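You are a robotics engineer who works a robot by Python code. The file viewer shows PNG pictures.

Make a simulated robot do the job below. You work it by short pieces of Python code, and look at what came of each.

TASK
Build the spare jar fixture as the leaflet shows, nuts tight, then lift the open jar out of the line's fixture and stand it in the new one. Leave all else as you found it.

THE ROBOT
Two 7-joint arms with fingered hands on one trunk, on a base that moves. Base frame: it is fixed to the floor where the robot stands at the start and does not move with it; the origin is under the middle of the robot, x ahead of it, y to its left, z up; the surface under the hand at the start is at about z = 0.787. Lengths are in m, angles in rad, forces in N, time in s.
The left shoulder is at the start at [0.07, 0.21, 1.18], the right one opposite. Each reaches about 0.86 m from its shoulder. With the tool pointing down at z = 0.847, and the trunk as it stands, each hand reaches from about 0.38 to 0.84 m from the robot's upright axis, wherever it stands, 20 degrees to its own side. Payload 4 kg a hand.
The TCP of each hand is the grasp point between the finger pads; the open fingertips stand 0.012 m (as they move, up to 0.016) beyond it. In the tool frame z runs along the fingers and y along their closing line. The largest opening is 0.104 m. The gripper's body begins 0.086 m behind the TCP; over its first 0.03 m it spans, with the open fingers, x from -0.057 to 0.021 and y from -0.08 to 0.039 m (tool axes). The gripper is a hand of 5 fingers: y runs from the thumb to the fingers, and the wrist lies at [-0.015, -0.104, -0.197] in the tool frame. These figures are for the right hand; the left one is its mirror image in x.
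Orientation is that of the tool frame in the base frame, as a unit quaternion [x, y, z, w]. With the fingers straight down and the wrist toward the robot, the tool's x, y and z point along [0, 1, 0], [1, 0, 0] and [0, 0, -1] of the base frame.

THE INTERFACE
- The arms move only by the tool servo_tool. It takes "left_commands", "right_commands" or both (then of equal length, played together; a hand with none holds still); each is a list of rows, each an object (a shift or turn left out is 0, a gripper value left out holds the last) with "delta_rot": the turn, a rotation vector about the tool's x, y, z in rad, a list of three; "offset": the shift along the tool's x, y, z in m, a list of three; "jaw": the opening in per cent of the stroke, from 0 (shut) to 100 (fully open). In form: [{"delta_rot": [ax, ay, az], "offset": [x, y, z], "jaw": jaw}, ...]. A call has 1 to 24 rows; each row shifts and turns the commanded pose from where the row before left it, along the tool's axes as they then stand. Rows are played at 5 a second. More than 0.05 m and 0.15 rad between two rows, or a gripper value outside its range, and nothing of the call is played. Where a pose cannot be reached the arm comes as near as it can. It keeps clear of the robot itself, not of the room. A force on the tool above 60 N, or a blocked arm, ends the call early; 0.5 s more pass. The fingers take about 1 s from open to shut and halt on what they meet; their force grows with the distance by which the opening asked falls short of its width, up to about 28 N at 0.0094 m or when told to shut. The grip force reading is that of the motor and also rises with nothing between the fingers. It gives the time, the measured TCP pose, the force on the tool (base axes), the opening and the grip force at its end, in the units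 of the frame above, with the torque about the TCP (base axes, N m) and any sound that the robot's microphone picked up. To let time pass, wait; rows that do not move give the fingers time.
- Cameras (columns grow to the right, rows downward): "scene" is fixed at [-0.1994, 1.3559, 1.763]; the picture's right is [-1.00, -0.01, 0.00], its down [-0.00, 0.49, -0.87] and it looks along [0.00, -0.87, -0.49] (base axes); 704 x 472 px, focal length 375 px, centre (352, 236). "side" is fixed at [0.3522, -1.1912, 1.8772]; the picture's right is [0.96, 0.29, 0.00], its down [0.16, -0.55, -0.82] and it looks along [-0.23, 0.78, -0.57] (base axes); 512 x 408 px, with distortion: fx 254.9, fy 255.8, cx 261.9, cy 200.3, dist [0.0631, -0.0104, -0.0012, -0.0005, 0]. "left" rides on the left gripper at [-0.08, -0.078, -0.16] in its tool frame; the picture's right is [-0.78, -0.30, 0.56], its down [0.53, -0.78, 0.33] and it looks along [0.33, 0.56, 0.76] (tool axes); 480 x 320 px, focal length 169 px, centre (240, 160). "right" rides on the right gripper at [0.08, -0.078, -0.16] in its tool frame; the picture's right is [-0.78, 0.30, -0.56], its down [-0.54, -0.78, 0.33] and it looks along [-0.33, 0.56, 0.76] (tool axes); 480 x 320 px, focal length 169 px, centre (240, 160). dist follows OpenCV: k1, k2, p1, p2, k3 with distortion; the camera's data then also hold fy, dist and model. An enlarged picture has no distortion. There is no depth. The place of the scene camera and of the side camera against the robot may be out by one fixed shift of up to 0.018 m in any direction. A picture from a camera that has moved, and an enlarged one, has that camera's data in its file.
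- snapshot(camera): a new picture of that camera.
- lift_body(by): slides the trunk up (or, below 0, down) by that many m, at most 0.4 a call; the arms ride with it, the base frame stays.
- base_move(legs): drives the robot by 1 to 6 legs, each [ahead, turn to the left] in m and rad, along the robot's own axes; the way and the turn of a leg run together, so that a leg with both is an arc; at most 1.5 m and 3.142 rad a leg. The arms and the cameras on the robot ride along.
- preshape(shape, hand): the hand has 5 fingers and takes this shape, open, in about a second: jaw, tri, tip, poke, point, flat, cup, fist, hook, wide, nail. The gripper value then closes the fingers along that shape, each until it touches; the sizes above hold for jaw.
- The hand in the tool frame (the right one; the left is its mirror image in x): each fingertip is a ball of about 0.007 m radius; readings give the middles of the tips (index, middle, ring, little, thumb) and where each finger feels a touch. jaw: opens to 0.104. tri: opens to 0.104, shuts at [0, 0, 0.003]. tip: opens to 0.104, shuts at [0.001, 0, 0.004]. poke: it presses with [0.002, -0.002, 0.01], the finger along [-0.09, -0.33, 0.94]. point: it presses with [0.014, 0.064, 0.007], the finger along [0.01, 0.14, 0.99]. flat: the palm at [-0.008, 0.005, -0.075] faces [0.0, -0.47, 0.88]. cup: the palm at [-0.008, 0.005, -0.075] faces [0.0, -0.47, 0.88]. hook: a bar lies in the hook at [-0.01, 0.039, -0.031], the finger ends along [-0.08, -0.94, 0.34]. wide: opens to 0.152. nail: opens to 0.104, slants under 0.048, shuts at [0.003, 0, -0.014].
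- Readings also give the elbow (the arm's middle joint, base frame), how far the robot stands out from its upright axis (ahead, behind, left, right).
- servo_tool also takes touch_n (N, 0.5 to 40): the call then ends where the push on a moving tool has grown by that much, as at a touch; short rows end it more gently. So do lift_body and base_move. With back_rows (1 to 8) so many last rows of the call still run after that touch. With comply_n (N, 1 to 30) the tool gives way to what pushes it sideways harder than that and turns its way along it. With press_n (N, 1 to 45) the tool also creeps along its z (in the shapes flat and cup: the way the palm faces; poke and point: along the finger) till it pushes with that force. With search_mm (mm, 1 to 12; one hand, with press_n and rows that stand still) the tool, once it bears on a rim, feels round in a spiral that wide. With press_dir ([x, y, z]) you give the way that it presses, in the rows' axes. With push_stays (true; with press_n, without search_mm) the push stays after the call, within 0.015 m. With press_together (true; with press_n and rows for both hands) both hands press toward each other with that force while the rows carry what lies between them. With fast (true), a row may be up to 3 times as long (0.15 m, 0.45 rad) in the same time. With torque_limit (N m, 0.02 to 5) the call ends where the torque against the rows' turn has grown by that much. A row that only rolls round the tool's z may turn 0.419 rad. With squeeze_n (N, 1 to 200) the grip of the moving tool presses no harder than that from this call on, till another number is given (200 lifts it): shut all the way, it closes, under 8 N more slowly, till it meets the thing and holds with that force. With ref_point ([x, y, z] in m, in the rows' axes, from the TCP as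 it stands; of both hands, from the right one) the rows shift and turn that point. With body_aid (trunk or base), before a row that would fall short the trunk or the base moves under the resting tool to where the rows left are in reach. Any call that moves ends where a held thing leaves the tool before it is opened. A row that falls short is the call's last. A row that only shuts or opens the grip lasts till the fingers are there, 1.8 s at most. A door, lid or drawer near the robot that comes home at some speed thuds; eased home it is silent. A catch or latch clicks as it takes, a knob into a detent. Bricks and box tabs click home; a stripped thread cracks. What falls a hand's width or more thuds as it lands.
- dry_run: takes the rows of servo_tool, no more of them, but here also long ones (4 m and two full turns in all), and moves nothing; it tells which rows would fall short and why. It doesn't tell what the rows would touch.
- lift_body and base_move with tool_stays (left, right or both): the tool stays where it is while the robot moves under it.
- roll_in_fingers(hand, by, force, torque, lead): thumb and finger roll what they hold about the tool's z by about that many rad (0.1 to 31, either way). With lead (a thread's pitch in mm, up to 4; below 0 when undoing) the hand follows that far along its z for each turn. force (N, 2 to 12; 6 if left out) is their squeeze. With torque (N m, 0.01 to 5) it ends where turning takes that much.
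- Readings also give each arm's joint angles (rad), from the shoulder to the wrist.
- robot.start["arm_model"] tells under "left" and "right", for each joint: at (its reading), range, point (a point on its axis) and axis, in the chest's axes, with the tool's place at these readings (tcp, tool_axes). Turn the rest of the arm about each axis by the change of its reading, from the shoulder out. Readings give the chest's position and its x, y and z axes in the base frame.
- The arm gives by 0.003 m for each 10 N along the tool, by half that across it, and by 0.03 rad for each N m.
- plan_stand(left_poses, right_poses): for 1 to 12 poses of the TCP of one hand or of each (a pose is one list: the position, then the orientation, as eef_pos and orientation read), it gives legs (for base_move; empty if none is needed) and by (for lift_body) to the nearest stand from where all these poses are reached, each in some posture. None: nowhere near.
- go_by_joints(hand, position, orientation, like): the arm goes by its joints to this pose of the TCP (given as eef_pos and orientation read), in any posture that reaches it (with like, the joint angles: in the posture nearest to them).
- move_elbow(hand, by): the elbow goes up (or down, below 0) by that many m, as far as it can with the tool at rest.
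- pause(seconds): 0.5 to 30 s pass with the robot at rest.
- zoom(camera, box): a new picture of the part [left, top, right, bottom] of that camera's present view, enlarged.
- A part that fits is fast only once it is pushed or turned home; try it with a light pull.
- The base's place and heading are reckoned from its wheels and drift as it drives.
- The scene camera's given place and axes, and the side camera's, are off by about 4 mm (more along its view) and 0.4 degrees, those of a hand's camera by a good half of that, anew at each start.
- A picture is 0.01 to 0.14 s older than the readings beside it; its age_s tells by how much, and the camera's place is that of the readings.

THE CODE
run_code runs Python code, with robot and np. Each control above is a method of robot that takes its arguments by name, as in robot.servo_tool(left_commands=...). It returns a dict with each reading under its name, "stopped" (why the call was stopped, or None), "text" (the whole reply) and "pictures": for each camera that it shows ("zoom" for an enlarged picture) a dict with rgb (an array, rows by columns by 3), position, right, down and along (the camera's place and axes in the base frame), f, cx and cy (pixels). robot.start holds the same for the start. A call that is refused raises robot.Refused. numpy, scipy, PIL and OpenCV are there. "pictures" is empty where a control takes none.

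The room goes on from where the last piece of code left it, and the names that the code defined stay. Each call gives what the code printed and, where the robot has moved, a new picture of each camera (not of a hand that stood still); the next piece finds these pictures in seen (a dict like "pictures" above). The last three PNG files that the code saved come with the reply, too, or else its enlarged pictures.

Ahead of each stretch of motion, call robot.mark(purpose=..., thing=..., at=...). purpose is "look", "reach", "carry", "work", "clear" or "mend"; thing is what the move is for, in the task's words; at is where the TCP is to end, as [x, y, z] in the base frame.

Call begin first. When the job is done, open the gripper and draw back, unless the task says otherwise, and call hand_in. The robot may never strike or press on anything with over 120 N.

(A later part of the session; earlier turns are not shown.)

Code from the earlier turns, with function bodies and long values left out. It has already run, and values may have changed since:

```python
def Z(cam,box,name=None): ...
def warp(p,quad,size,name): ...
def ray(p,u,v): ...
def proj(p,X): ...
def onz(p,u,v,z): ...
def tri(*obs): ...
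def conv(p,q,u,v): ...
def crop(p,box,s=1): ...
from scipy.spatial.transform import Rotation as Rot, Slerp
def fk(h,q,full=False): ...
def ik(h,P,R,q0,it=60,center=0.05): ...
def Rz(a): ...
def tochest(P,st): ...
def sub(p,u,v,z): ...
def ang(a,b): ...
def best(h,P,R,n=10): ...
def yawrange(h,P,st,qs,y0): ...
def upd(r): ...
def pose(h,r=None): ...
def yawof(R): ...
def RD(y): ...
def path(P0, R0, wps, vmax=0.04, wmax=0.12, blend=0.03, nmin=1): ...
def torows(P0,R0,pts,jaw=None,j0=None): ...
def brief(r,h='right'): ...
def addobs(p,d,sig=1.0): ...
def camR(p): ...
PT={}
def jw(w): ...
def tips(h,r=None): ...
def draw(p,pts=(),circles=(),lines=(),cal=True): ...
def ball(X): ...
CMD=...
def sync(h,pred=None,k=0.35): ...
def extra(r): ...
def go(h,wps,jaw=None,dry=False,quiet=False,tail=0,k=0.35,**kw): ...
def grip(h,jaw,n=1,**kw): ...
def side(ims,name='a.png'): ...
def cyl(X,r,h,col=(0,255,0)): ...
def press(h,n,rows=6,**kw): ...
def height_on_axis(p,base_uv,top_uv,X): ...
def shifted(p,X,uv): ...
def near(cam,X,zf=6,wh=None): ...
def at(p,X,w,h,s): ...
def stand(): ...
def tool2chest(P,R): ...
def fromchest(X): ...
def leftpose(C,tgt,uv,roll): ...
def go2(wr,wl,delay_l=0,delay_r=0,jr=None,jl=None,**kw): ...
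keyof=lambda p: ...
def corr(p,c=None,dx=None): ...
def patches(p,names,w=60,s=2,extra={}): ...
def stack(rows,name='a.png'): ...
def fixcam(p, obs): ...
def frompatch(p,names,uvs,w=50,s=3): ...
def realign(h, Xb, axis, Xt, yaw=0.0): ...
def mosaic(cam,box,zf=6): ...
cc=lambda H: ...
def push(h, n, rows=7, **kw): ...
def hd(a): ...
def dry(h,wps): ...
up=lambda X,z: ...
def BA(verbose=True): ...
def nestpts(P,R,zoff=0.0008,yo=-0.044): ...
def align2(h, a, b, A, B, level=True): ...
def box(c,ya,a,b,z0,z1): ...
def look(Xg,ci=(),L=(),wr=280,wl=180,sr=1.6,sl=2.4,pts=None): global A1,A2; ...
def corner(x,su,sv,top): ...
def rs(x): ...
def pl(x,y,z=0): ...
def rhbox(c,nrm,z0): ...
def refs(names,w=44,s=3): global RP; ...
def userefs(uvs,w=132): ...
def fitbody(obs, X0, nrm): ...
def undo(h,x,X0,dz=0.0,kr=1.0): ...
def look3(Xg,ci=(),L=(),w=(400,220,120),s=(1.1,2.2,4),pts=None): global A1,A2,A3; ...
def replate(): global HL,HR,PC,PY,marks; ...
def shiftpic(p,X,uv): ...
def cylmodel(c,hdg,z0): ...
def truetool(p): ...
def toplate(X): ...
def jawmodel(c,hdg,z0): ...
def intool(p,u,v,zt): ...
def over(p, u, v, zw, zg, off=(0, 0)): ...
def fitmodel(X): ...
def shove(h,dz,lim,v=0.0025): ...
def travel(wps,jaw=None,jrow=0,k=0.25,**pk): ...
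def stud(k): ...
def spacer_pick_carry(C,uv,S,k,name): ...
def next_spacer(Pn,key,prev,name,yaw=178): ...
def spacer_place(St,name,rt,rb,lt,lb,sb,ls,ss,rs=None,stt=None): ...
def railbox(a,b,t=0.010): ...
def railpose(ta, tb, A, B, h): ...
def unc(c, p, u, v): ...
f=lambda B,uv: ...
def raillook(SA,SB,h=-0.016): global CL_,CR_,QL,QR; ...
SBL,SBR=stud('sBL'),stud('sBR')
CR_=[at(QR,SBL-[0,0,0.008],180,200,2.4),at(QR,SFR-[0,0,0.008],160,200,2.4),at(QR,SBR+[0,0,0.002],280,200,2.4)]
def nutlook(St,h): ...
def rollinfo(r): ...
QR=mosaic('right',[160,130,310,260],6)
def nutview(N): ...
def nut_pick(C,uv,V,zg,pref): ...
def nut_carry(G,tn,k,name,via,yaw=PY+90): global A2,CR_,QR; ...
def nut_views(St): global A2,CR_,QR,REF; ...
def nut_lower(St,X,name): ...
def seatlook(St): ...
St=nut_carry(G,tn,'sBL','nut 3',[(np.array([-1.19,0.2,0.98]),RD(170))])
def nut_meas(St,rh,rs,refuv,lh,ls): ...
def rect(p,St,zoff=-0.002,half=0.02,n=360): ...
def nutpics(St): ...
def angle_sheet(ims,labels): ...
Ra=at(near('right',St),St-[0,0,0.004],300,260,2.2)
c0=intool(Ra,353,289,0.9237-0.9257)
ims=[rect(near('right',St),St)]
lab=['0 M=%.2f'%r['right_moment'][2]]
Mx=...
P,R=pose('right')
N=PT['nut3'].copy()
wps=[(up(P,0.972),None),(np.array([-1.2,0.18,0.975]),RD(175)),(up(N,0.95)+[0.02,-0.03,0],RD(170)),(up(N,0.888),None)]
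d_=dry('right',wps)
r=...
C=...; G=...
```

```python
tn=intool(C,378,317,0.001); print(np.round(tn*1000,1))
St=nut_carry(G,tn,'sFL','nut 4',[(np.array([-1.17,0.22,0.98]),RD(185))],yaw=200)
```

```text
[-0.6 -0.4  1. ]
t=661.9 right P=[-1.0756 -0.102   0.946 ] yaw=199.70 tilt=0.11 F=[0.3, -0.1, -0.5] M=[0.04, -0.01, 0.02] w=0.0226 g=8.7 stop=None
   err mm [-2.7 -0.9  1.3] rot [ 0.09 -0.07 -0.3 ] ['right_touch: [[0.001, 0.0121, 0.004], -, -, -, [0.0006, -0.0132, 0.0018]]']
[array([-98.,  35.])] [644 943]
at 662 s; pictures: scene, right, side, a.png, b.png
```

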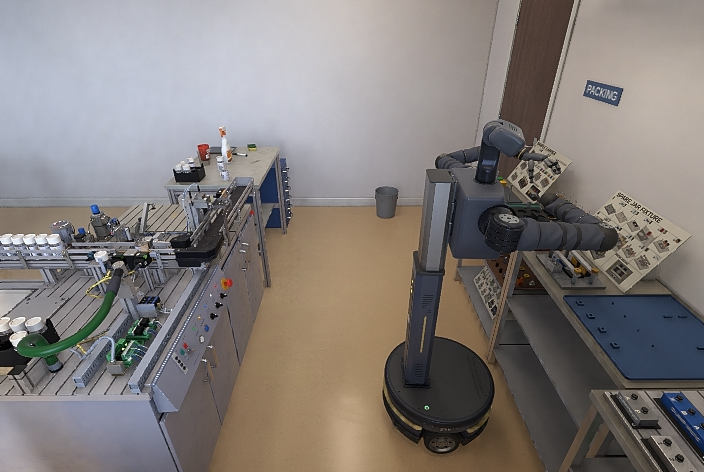

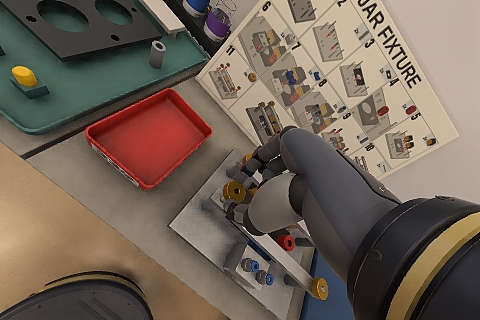

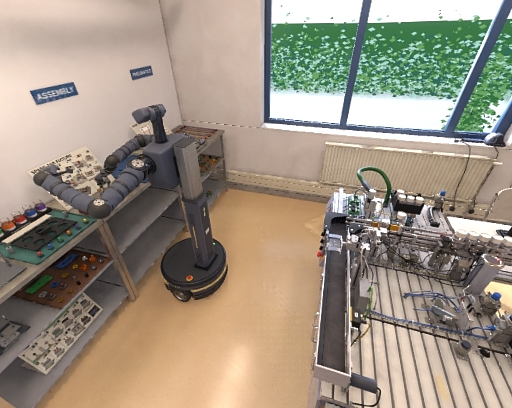

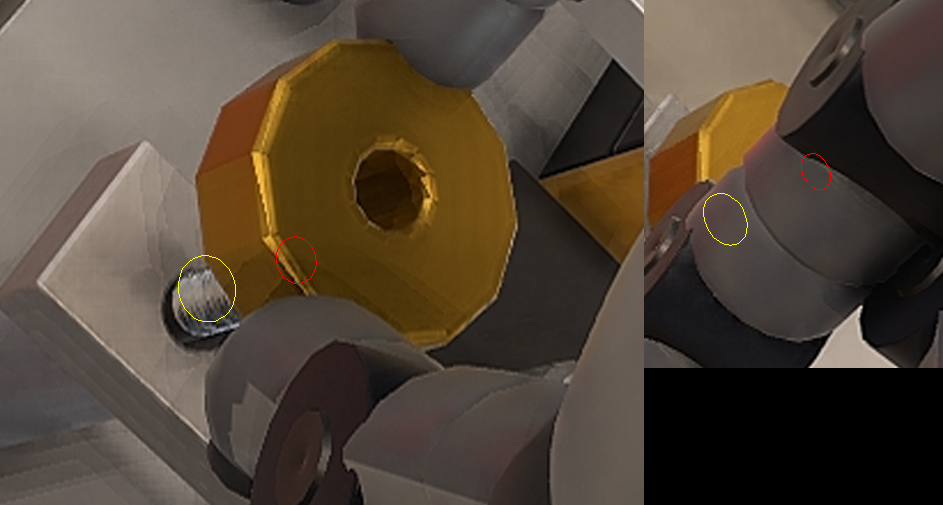

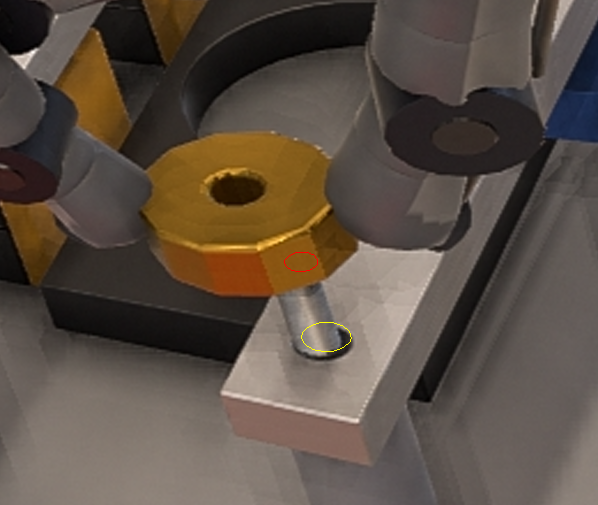

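```python
X=nut_meas(St,(392,186),(202,305),[None],(236,187),(319,340)); print(truetool(QR)[0][2]-X[2])
```

```text
fix right [-0.9 -0.5  0.3 -0.5  1.2  0.6] rms 0.27
[-4.   2.  19.3] [0.0001 0.0001]
-0.0001596338492055871
at 662 s; pictures: a.png
```

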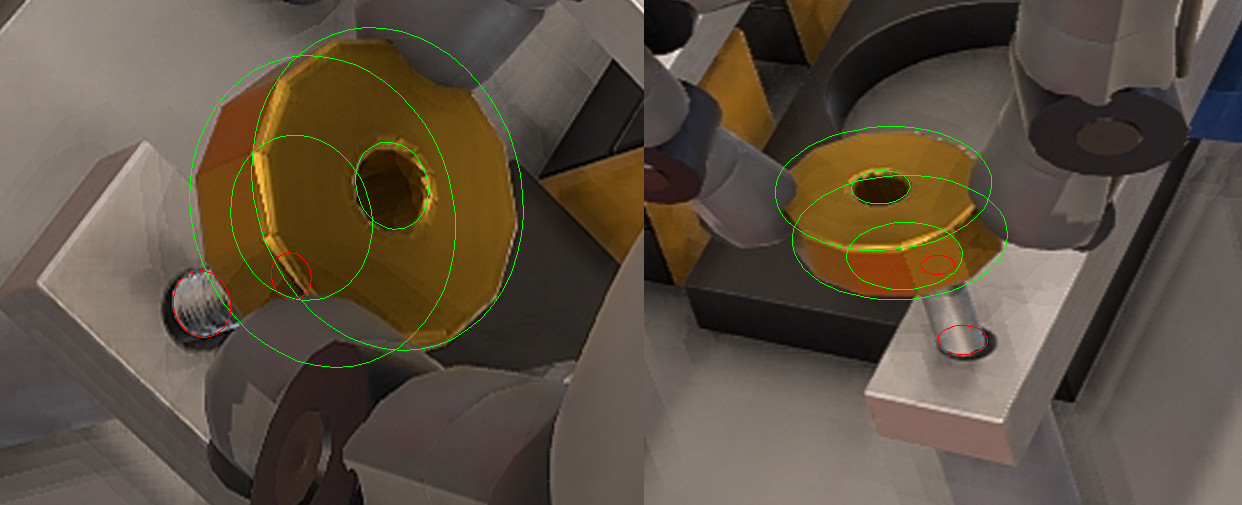

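```python
X=onz(corr(CR_[0]),392.5,186.5,X[2]-0.0005); print(toplate(X)-toplate(St))
Pn,Rn=nut_lower(St,X,'nut 4')
```

```text
[-3.9  2.2 18.8]
nut top below TCP 0.3
t=664.4 right P=[-1.0741 -0.0991  0.9298] yaw=199.70 tilt=0.11 F=[-1.4, -1.3, 1.0] M=[-0.02, -0.01, -0.01] w=0.02 g=8.1 stop=stopped in row 10 (right hand): the force on the tool changed by as much as was asked; the commanded pose now lies on the row's line, as far along as the tool got
   err mm [-0.9  1.6  5.3] rot [ 0.05 -0.1  -0.16] ['right_touch: [[0.0005, 0.0133, 0.004], -, -, -, [0.0009, -0.0128, 0.0036]]', "stopped in row 10 (right hand): the force on the tool changed by as much as was asked; the commanded pose now lies on the row's line, as far along as the tool got"]
depth 0.010215828590212528
offsets 480 1000
at 664 s; pictures: scene, right, side, a.png
```

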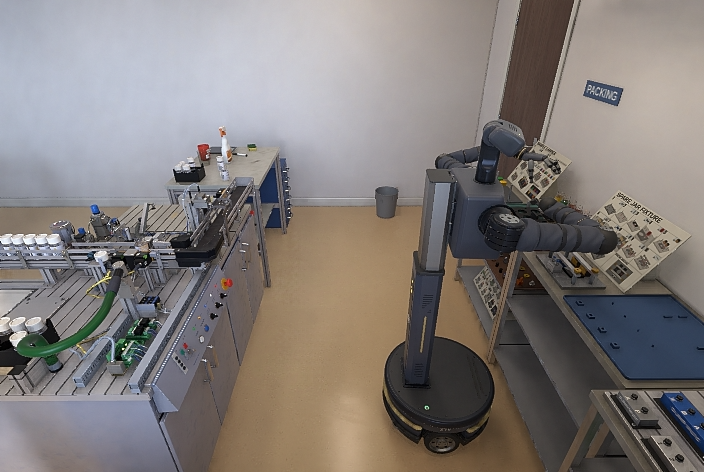

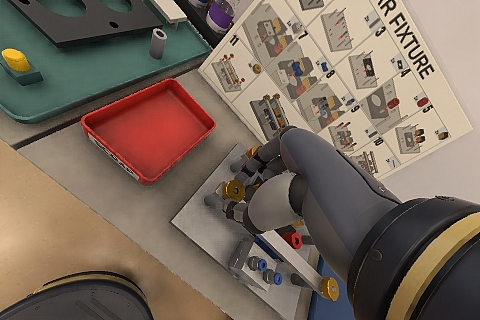

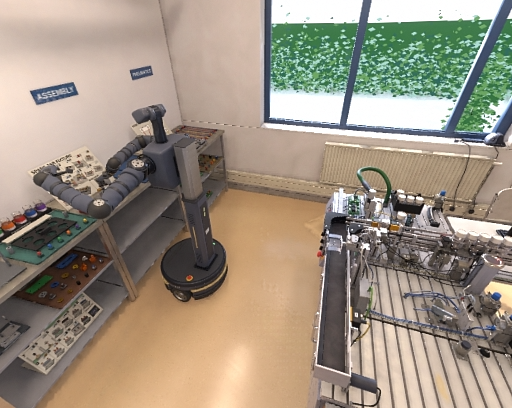

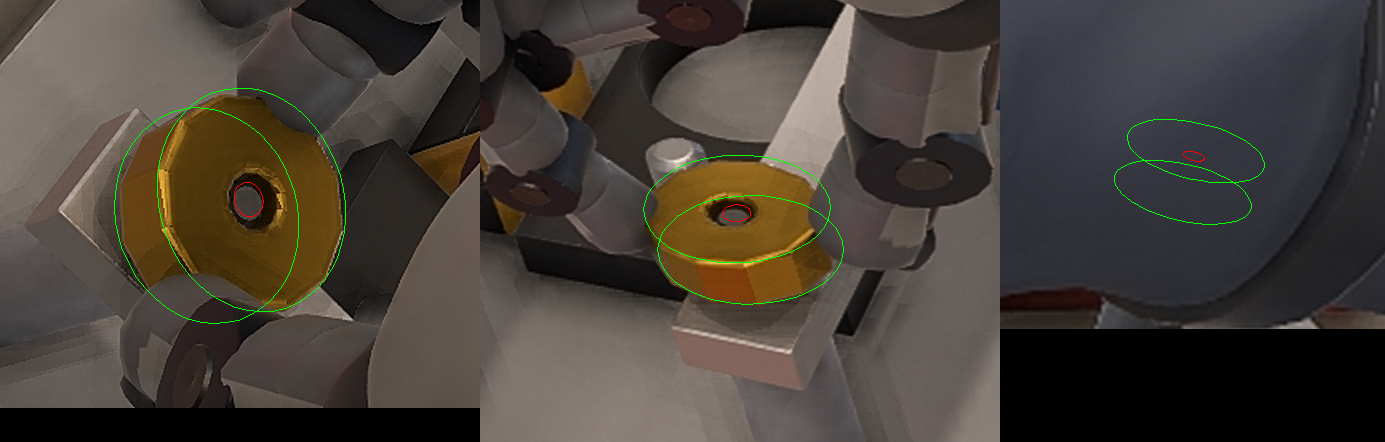

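```python
r=upd(robot.roll_in_fingers(hand='right',by=23.4,force=8,torque=0.06,lead=1.4)); rollinfo(r); brief(r)
Ra,La=seatlook(St)
```

```text
time: 714.0
right_eef_pos: [-1.0731, -0.0989, 0.9244]
right_ft_force: [0.7, -0.1, 0.6]
right_moment: [0.0, 0.0, -0.01]
right_gripper_width: 0.0278
right_grip_force: 0.0
right_fingertips: [[-0.0008, 0.0214, 0.004], [-0.0089, -0.0031, -0.0511], [-0.0251, -0.005, -0.0584], [-0.0366, -0.0064, -0.0649], [0.0011, -0.0232, 0.0032]]
fingers rolled: 19.356
strokes: 25
stopped: the twist at the wrist rose to the torque asked for
stopped: the twist at the wrist rose to the torque asked for
t=714.0 right P=[-1.0731 -0.0989  0.9244] yaw=199.70 tilt=0.11 F=[0.7, -0.1, 0.6] M=[0.0, 0.0, -0.01] w=0.0278 g=0.0 stop=the twist at the wrist rose to the torque asked for
at 714 s; pictures: scene, right, side, a.png
```

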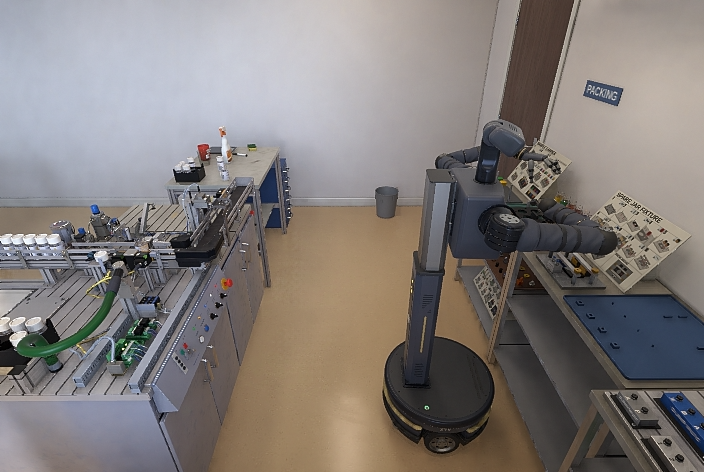

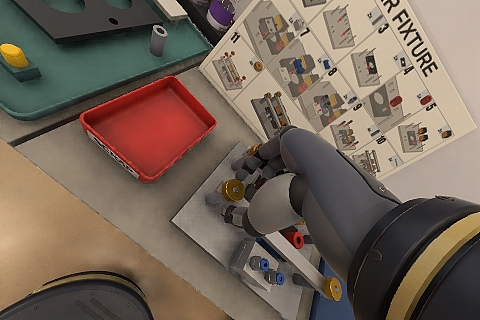

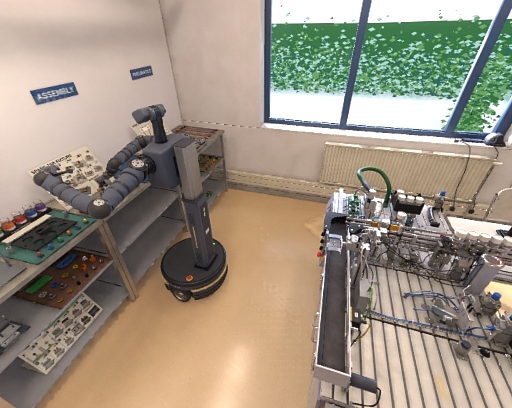

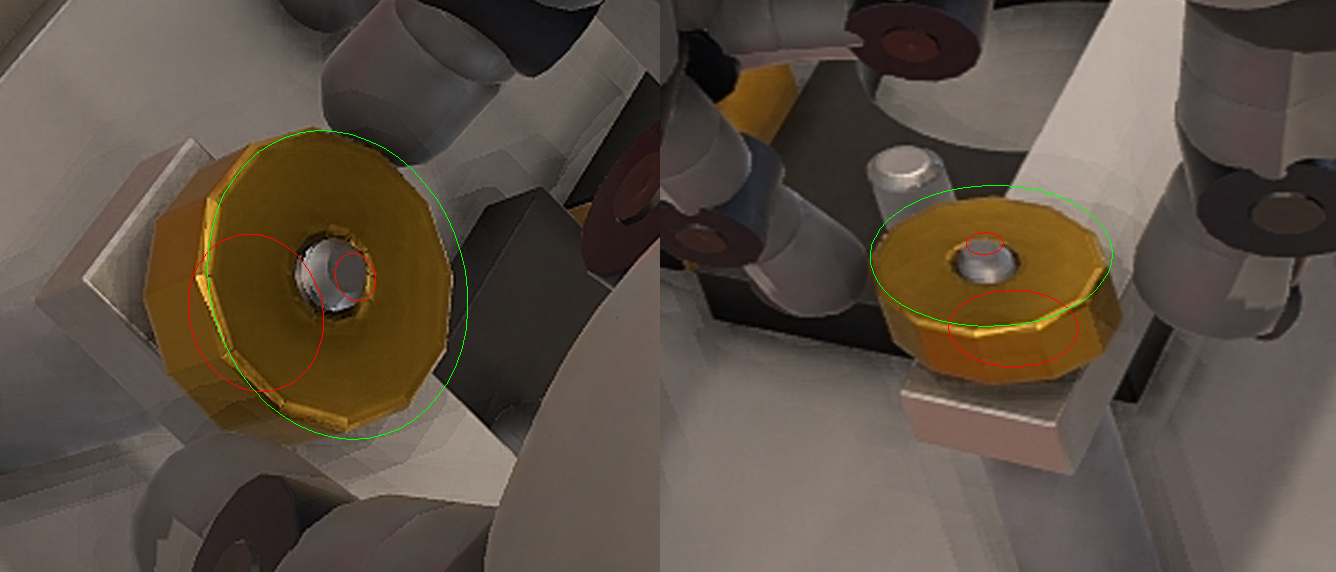

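```python
def flats(p,c_uv,V):
    # heading (deg, mod 30) of the flats' normals from vertices seen in picture p
    q=corr(p); c=onz(q,c_uv[0]+.5,c_uv[1]+.5,0.9235); vs=np.array([onz(q,u+.5,v+.5,0.9235) for u,v in V])-c
    return (np.degrees(np.angle(np.exp(12j*np.arctan2(vs[:,1],vs[:,0])).mean())/12)+15)%30
fl=flats(Ra,(333,275),[(208,198),(252,143),(316,129),(430,202),(450,272),(447,346),(408,405),(348,430),(281,406),(226,351),(198,276)]); print(fl)
yw=210+fl if fl>12 else 240+fl-30*(fl>2); print(yw)
P,R=pose('right'); CMD['right']=(up(Pn,P[2]),Rn)
Rg=RD(yw); G=up(St-Rg@np.array([0,0.001,0]),0.9232)
d_=dry('right',[(up(G,0.955),Rg),(G,Rg),(G,RD(yw-45)),(G,RD(yw-90))])
```

```text
3.845008659662412
213.84500865966243
right hand would fall short: row 4 (row 4: the arm would meet the robot's body; short by 0.0 m and 0.209 rad; no clear posture reaches the last pose from here; it does with the tool turned by [-0.209, -0.14, 0.0] rad about the base axes; with body_aid the robot looks for a place from which the rows are in reach)
right fingertips at the last pose, as now bent (base frame): [[-1.084, -0.08, 0.918], [-1.063, -0.095, 0.975], [-1.049, -0.088, 0.982], [-1.039, -0.083, 0.988], [-1.06, -0.117, 0.92]]
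at 714 s; pictures: scene, side
```

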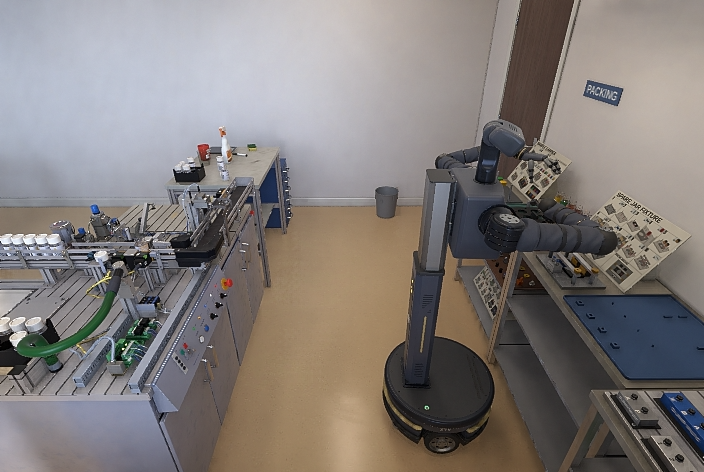

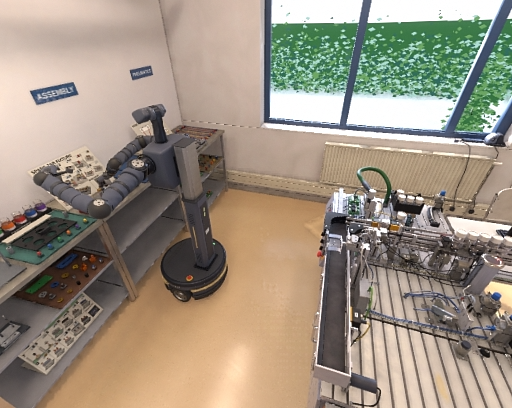

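```python
yw=243.8; Rg=RD(yw); G=up(St-Rg@np.array([0,0.001,0]),0.9235)
d_=dry('right',[(up(G,0.955),RD(220)),(G,Rg),(G,RD(yw-45)),(G,RD(yw-90))])
if 'every row is in reach' in d_['text']:
    robot.mark(purpose='reach',thing='nut 4, to tighten it',at=G.tolist())
    r=go('right',[(up(Pn,0.94),None),(up(G,0.955),RD(222))],blend=0.006,wmax=0.14,k=0.3,quiet=True)
    r=upd(robot.preshape(shape='tri',hand='right'))
    r=go('right',[(up(G,0.95),Rg)],jaw=jw(0.036),wmax=0.12,k=0.3,quiet=True)
    r=go('right',[(G,None)],vmax=0.009,k=0.3)
    Ra=at(near('right',St,6,(90,70)),St-[0,0,0.004],400,380,1.8); draw(Ra,[],[(St-[0,0,0.002],0.013),(St,0.002,(255,0,0))]).save('a.png'); print(r['right_fingertips'])
```

```text
every row is in reach
right fingertips at the last pose, as now bent (base frame): [[-1.091, -0.088, 0.919], [-1.066, -0.09, 0.975], [-1.057, -0.077, 0.982], [-1.05, -0.068, 0.988], [-1.052, -0.108, 0.92]]
t=719.4 right P=[-1.0722 -0.0966  0.9224] yaw=243.65 tilt=0.34 F=[0.0, -0.5, -0.5] M=[-0.03, -0.01, 0.03] w=0.0357 g=0.0 stop=None
   err mm [ 0.1  2.9 -1.1] rot [-0.05 -0.23 -0.14] []
[[0.0088, 0.025, 0.0038], [-0.0085, 0.0252, 0.0029], [-0.025, -0.0065, -0.0559], [-0.0357, -0.0081, -0.0616], [0.0001, -0.0262, 0.0028]]
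at 719 s; pictures: scene, right, side, a.png
```

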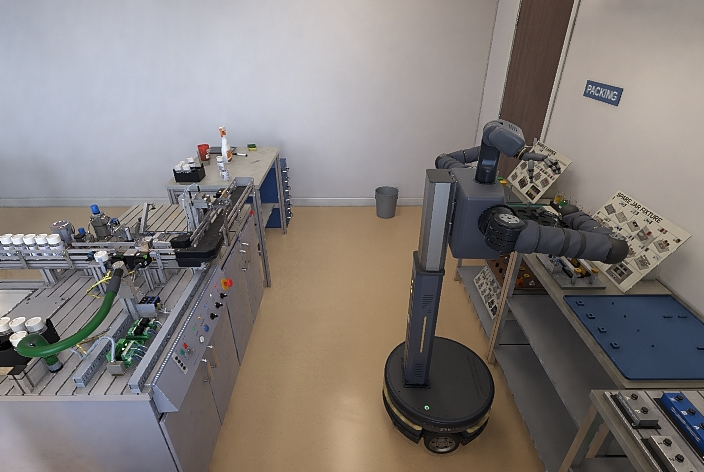

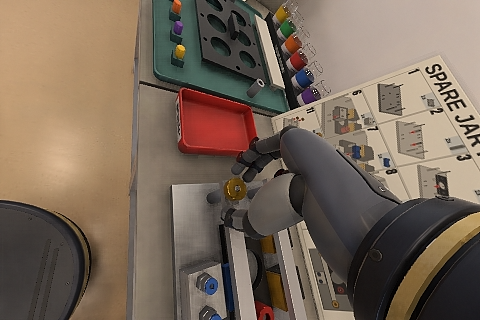

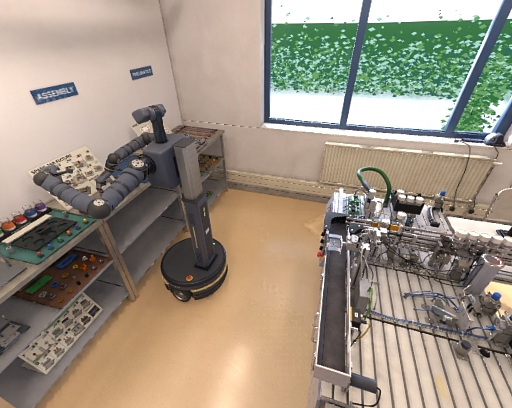

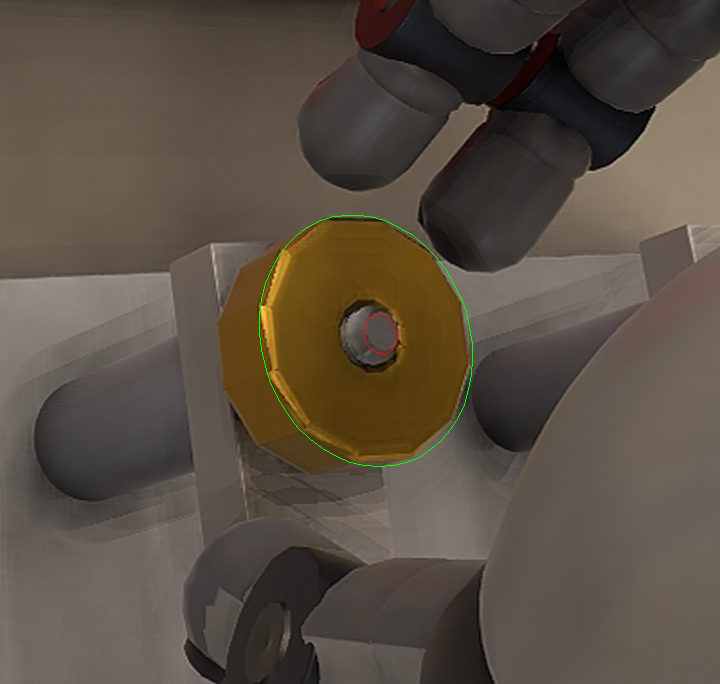

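```python
def centre(Ra,uv,St,z=0.9233,off=0.0005):
    Pm=pose('right')[0]; c0=intool(Ra,*uv,Pm[2]-St[2]); print('stud in tool',np.round(c0*1000,1))
    P,R=CMD['right']; d=R@(c0-[0,off,0]); d[2]=0.6*(z-Pm[2])
    if np.linalg.norm(d)>0.0007: r=go('right',[(P+d,None)],k=0,quiet=True)
    CMD['right']=(up(St-R@np.array([0,off,0]),z),R)
def tighten(St,nmax,lim,step=0.065,n=3):
    global ims,lab
    r=grip('right',0,squeeze_n=200)
    ims=[rect(near('right',St),St)]; lab=['0 M=%.2f'%r['right_moment'][2]]; Mx=0
    for i in range(nmax):
        r=upd(robot.servo_tool(right_commands=[{'delta_rot':[0,0,step]}]*n)); brief(r); print('   ',r.get('right_touch'),[e for e in extra(r) if 'touch' not in e])
        P,R=CMD['right']; CMD['right']=(P,R@Rot.from_rotvec([0,0,step*n]).as_matrix())
        M=r['right_moment'][2]; ims.append(rect(near('right',St),St)); R_=pose('right')[1]; lab.append('yaw %.1f M=%.2f'%(np.degrees(np.arctan2(R_[1,1],R_[0,1]))%360,M))
        if M>=lim or M<Mx-0.12 or r['stopped'] or np.hypot(*r['right_ft_force'][:2])>12: break
        Mx=max(Mx,M)
    angle_sheet(ims,lab); return r
centre(Ra,(381,333),St)
robot.mark(purpose='work',thing='nut 4, tighten',at=CMD['right'][0].tolist())
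r=tighten(St,7,0.48)
```

```text
stud in tool [ 0.5  1.3 -3.3]
t=721.3 right P=[-1.0718 -0.0992  0.9254] yaw=243.65 tilt=0.34 F=[2.5, 0.5, 1.1] M=[0.0, 0.0, 0.03] w=0.0146 g=27.6 stop=None
    [0.0104, 0.015, 0.0041] [-0.0005, -0.0145, 0.0032] ['left_mean force: [0.02, 0.01, 0.02]', 'right_mean force: [0.2, 0.09, 0.09]', 'right_touch: [[0.0079, 0.0113, 0.0037], [-0.0107, 0.011, 0.0032], -, -, [-0.0003, -0.0109, 0.0031]]']
t=722.3 right P=[-1.0728 -0.0999  0.9235] yaw=232.80 tilt=0.26 F=[3.0, 2.0, 1.3] M=[0.0, 0.01, 0.11] w=0.0134 g=28.2 stop=None
    [[0.0076, 0.0102, 0.0042], [-0.0072, 0.0115, 0.0048], None, None, [-0.0021, -0.0103, 0.0032]] []
t=723.3 right P=[-1.073  -0.0999  0.9233] yaw=221.84 tilt=0.23 F=[3.4, -0.9, -0.3] M=[-0.02, 0.01, 0.11] w=0.0133 g=27.8 stop=None
    [[0.0079, 0.0098, 0.0047], [-0.0078, 0.0119, 0.0045], None, None, [-0.0011, -0.0121, 0.003]] []
t=724.4 right P=[-1.073  -0.1003  0.9234] yaw=210.67 tilt=0.26 F=[0.2, -1.4, 0.0] M=[0.0, 0.05, 0.19] w=0.0139 g=27.8 stop=None
    [[0.0063, 0.0117, 0.0036], [-0.0079, 0.0115, 0.0043], None, None, [0.0, -0.0127, 0.0032]] []
t=725.3 right P=[-1.0721 -0.1     0.9231] yaw=199.54 tilt=0.36 F=[0.2, -2.6, 0.4] M=[-0.03, 0.03, 0.22] w=0.0133 g=28.1 stop=None
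    [[0.007, 0.0102, 0.0032], [-0.0081, 0.0123, 0.0041], None, None, [-0.0008, -0.0118, 0.0034]] []
t=726.3 right P=[-1.0731 -0.1006  0.9235] yaw=188.60 tilt=0.16 F=[0.2, -4.5, 0.0] M=[-0.03, 0.0, 0.31] w=0.0139 g=27.8 stop=None
    [[0.0049, 0.0122, 0.0033], [-0.0085, 0.0127, 0.004], None, None, [-0.0014, -0.0113, 0.0032]] []
t=727.4 right P=[-1.0725 -0.0975  0.9242] yaw=177.08 tilt=0.26 F=[3.1, 1.2, 0.3] M=[-0.02, 0.02, 0.2] w=0.0131 g=28.0 stop=None
    [[0.0086, 0.0111, 0.004], [-0.0061, 0.0112, 0.004], None, None, [0.0001, -0.0114, 0.0025]] []
t=728.3 right P=[-1.0723 -0.0958  0.9233] yaw=165.94 tilt=0.16 F=[3.4, 5.5, -0.4] M=[-0.02, 0.02, 0.16] w=0.0128 g=28.3 stop=None
    [[0.0083, 0.0103, 0.0032], [-0.0059, 0.0086, 0.0037], None, None, [0.0007, -0.0129, 0.0026]] []
at 728 s; pictures: scene, right, side, a.png
```

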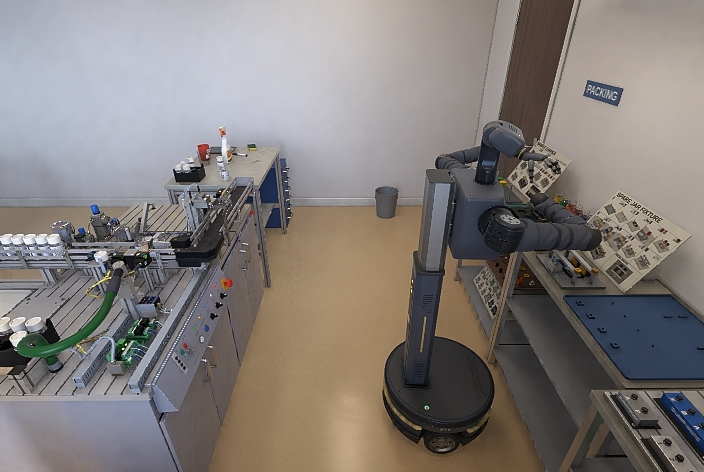

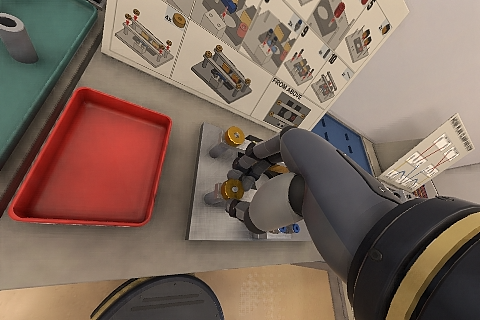

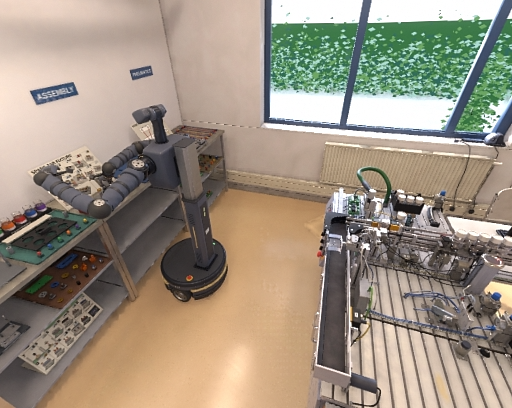

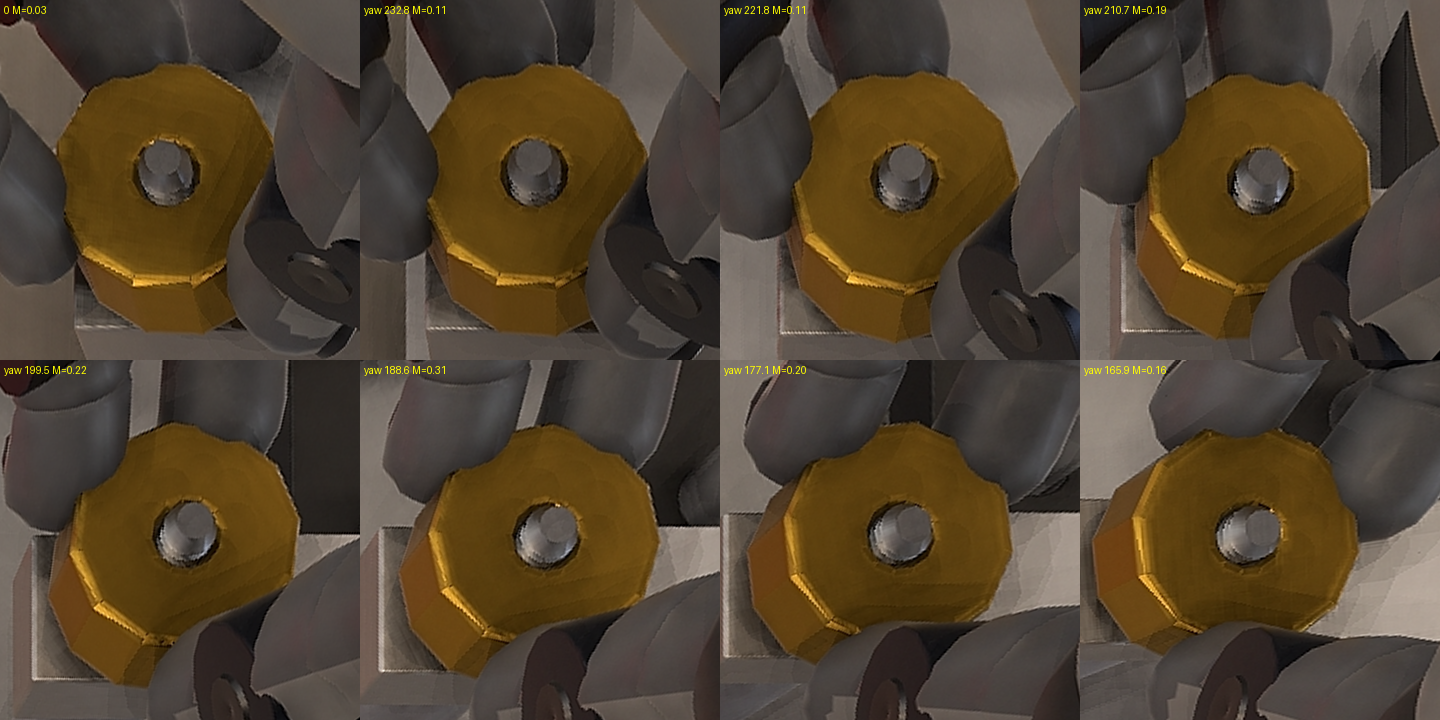

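```python
robot.mark(purpose='clear',thing='nut 4',at=up(St,0.96).tolist())
r=grip('right',jw(0.036))
P,R=CMD['right']; St=SBR.copy(); Rg=RD(215); G=up(St-Rg@np.array([0,0.0005,0]),0.9235)
robot.mark(purpose='reach',thing='nut 1, to tighten it',at=G.tolist())
r=go('right',[(up(P,0.962),None),(up(G,0.962),Rg),(up(G,0.944),None)],blend=0.012,k=0.5)
Ra=at(near('right',St,6,(90,70)),St-[0,0,0.004],400,380,1.8); draw(Ra,[],[(St-[0,0,0.002],0.013),(St,0.002,(255,0,0))]).save('a.png')
```

```text
t=730.8 right P=[-1.0723 -0.096   0.9231] yaw=165.78 tilt=0.23 F=[-0.6, 0.0, -0.3] M=[-0.01, 0.01, 0.02] w=0.0381 g=0.0 stop=None
    [0.0094, 0.0248, 0.0039] [-0.0005, -0.0271, 0.0027] ['left_mean force: [-0.04, -0.04, -0.3]', 'right_mean force: [3.0, 4.24, 0.14]']
t=733.2 right P=[-1.1636  0.0904  0.9442] yaw=215.13 tilt=0.36 F=[-0.1, -0.1, -0.1] M=[-0.03, 0.03, 0.01] w=0.0375 g=0.1 stop=None
   err mm [-1.9  2.6  0.2] rot [0.26 0.25 0.13] []
at 733 s; pictures: scene, right, side, a.png
```

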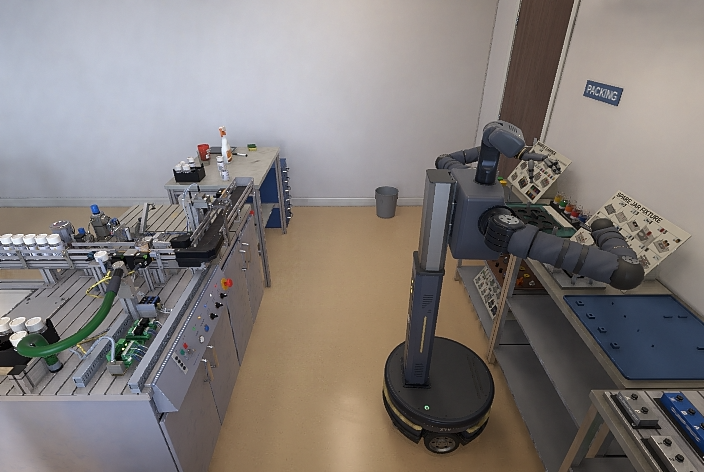

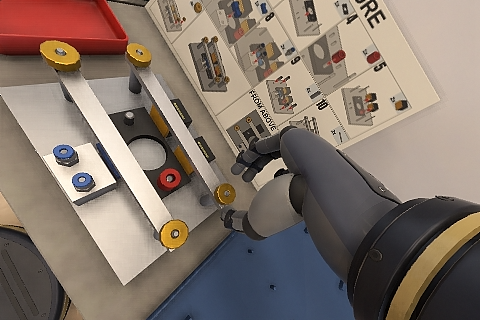

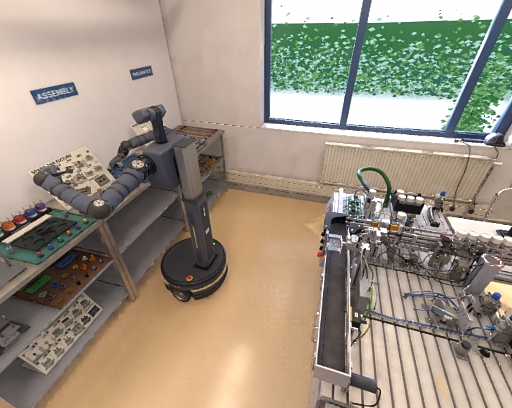

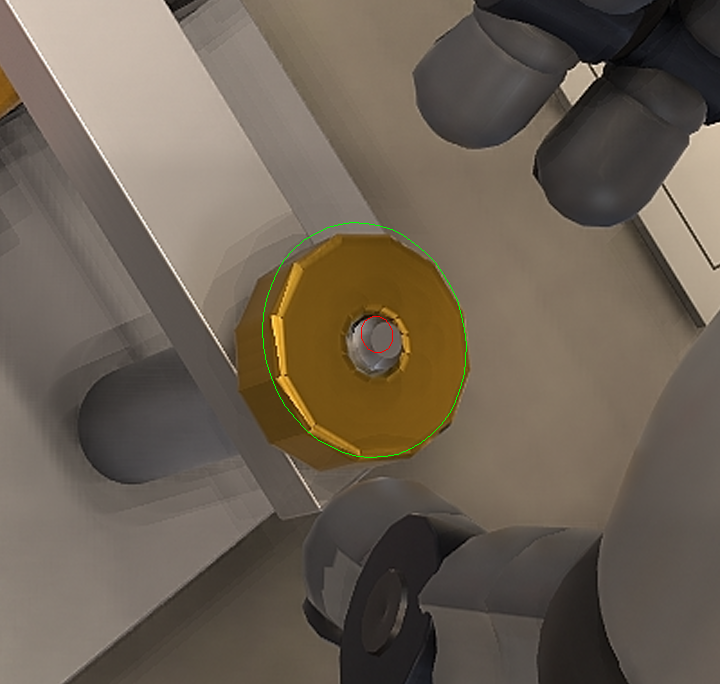

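```python
def down_on(Ra,suv,cuv,V,St,pref):
    fl=flats(Ra,cuv,V); yw=min([fl+30*k for k in range(4,9)],key=lambda y:abs(y-pref)); print('flats',fl,'yaw',yw)
    Pm=pose('right')[0]; c0=intool(Ra,*suv,Pm[2]-St[2]); print('stud in tool',np.round(c0*1000,1))
    P,R=CMD['right']; Xs=P+R@c0; Rg=RD(yw); G=up(Xs-Rg@np.array([0,0.0005,0]),0.9233)
    r=go('right',[(up(G,0.939),Rg),(G,None)],vmax=0.009,wmax=0.08,k=0,blend=0.002)
    CMD['right']=(up(St-Rg@np.array([0,0.0005,0]),0.9233),Rg)
down_on(Ra,(384,340),(376,343),[(340,235),(391,236),(437,263),(463,313),(469,370),(453,420),(412,454),(360,456),(308,428),(277,378),(273,316),(295,263)],St,215)
robot.mark(purpose='work',thing='nut 1, tighten',at=CMD['right'][0].tolist())
r=tighten(St,6,0.48)
```

```text
flats 4.592771128442147 yaw 214.59277112844214
stud in tool [ 0.8 -0.2 18.5]
t=734.3 right P=[-1.1604  0.0882  0.9248] yaw=214.72 tilt=0.34 F=[-1.0, -0.6, -0.3] M=[-0.03, -0.01, 0.01] w=0.0375 g=0.1 stop=None
   err mm [ 1.2 -0.7  1.5] rot [-0.16 -0.3   0.12] []
t=736.0 right P=[-1.1604  0.0877  0.9246] yaw=214.72 tilt=0.26 F=[-0.6, -1.2, 0.3] M=[-0.04, 0.0, 0.09] w=0.0154 g=28.1 stop=None
    [0.0102, 0.0147, 0.0036] [0.0003, -0.0164, 0.0013] ['left_mean force: [0.05, 0.09, -0.09]', 'right_mean force: [-0.61, -0.34, 0.14]', 'right_touch: [[0.0082, 0.0106, 0.0029], [-0.0101, 0.0114, 0.0047], -, -, [0.0008, -0.0108, 0.0022]]']
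t=737.0 right P=[-1.1617  0.0889  0.9236] yaw=203.41 tilt=0.32 F=[-0.9, -2.6, 0.5] M=[-0.04, 0.06, 0.1] w=0.0135 g=28.4 stop=None
    [[0.0066, 0.0117, 0.0038], [-0.0074, 0.0118, 0.0044], None, None, [-0.0018, -0.0122, 0.0017]] []
t=738.0 right P=[-1.1634  0.0913  0.9232] yaw=192.18 tilt=0.36 F=[-2.9, 1.2, 0.5] M=[-0.05, 0.05, 0.14] w=0.0124 g=28.0 stop=None
    [[0.0047, 0.0127, 0.0051], [-0.0058, 0.0099, 0.0041], None, None, [0.0005, -0.0121, 0.0014]] []
t=739.0 right P=[-1.1623  0.0943  0.9221] yaw=180.81 tilt=0.23 F=[-0.5, 8.9, -0.2] M=[0.04, 0.04, -0.12] w=0.0109 g=27.4 stop=None
    [[0.0132, 0.0094, 0.004], [-0.0059, 0.0058, 0.0064], None, None, [0.0015, -0.0116, 0.002]] []
at 739 s; pictures: scene, right, side, a.png
```

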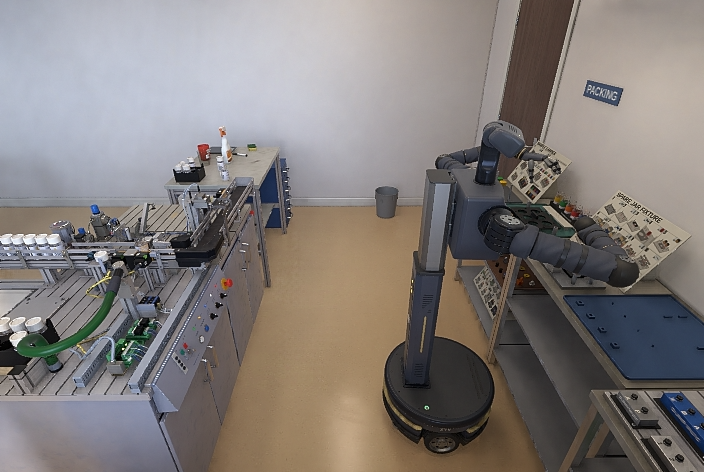

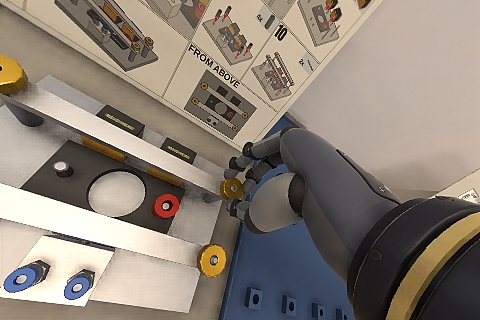

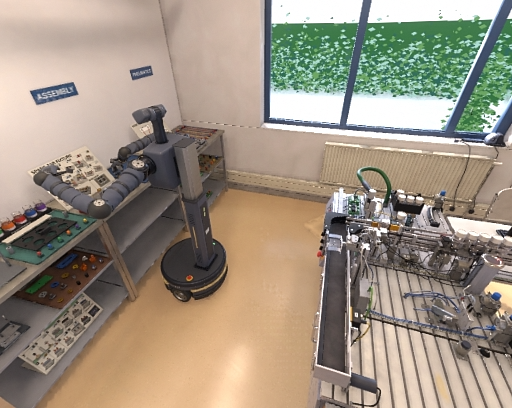

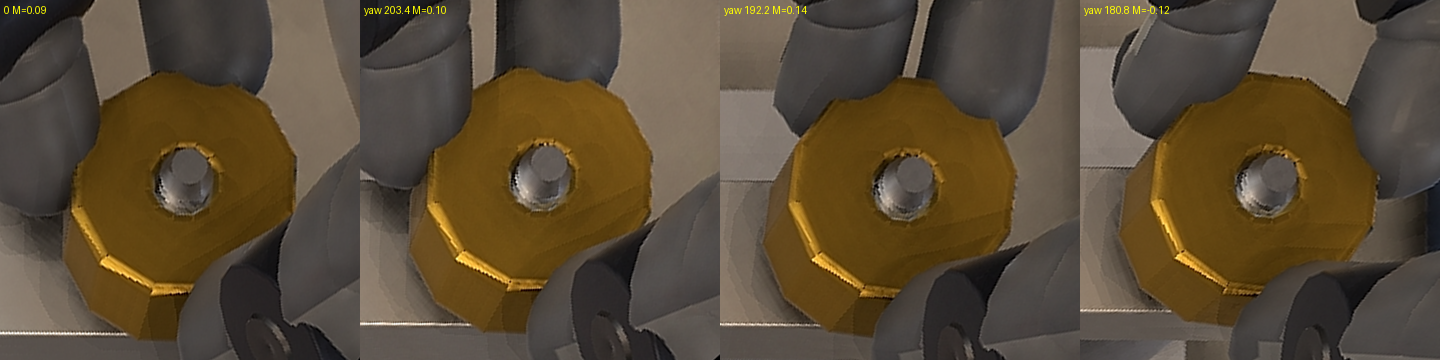

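```python
r=grip('right',jw(0.036))
P,R=pose('right'); CMD['right']=(P,R); Rg=RD(207); G=up(St-Rg@np.array([0,0.0005,0]),0.9233)
r=go('right',[(G,Rg)],wmax=0.15,k=0.3)
Ra=at(near('right',St,6,(90,70)),St-[0,0,0.004],400,380,1.8); draw(Ra,[],[(St-[0,0,0.002],0.013),(St,0.002,(255,0,0))]).save('a.png')
```

```text
t=740.9 right P=[-1.1621  0.0941  0.9235] yaw=180.81 tilt=0.34 F=[0.4, 0.6, 0.6] M=[0.0, 0.01, 0.0] w=0.037 g=0.0 stop=None
    [0.0089, 0.0247, 0.0045] [-0.0004, -0.0256, 0.0029] ['left_mean force: [-0.15, 0.02, -0.18]', 'right_mean force: [0.8, 3.27, 0.76]']
t=742.4 right P=[-1.1617  0.0832  0.9233] yaw=207.23 tilt=0.36 F=[0.1, -0.1, -0.7] M=[0.0, 0.01, 0.0] w=0.0365 g=0.1 stop=None
   err mm [-0.1 -4.6  0. ] rot [-0.28 -0.23  0.23] []
at 742 s; pictures: scene, right, side, a.png
```

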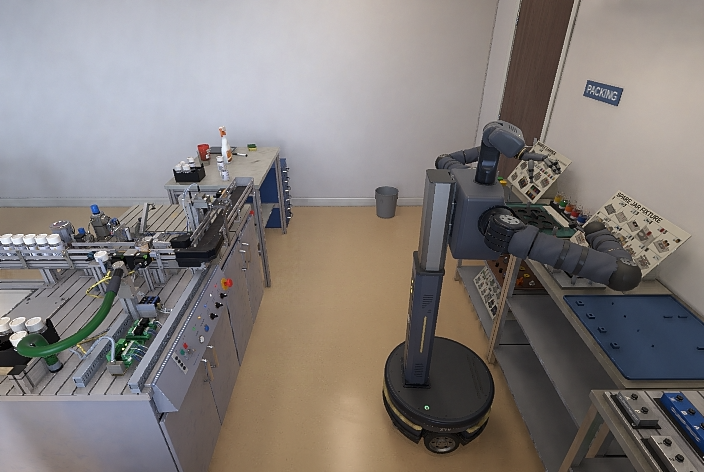

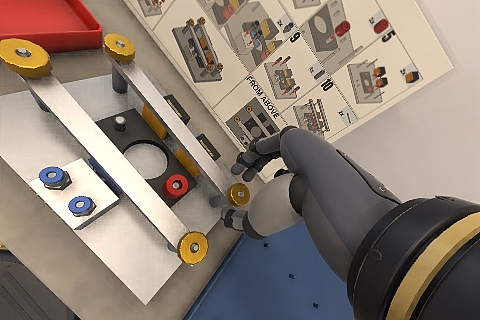

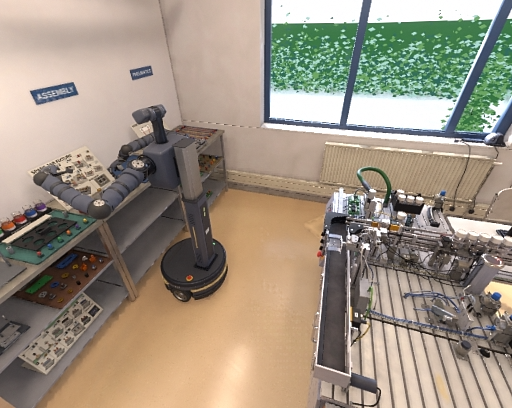

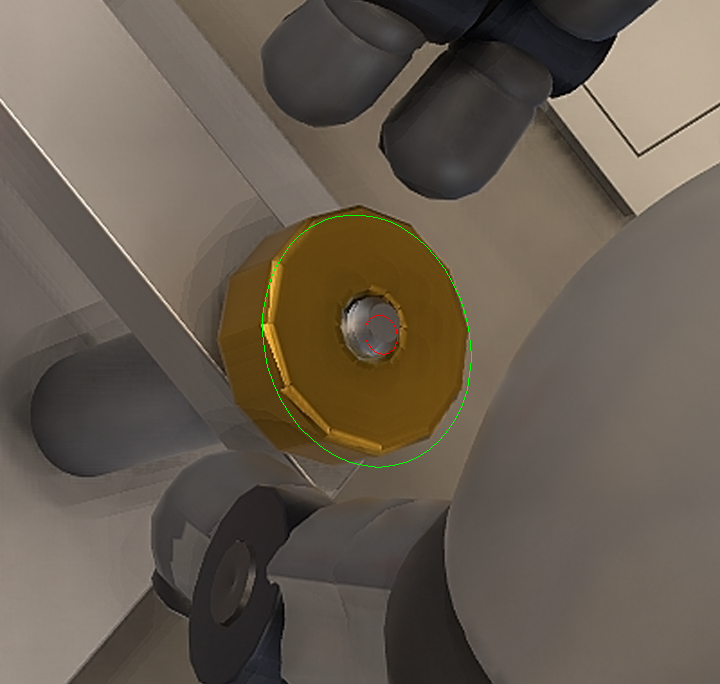

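```python
fl=flats(Ra,(372,327),[(360,207),(451,270),(462,390),(430,436),(381,454),(327,433),(283,388),(263,324),(272,261),(311,217)]); print(fl)
angle_sheet(ims+[rect(near('right',St),St),rect(near('left',St),St)],lab+['now','left'])
```

```text
8.62231543645286
at 742 s; pictures: a.png
```

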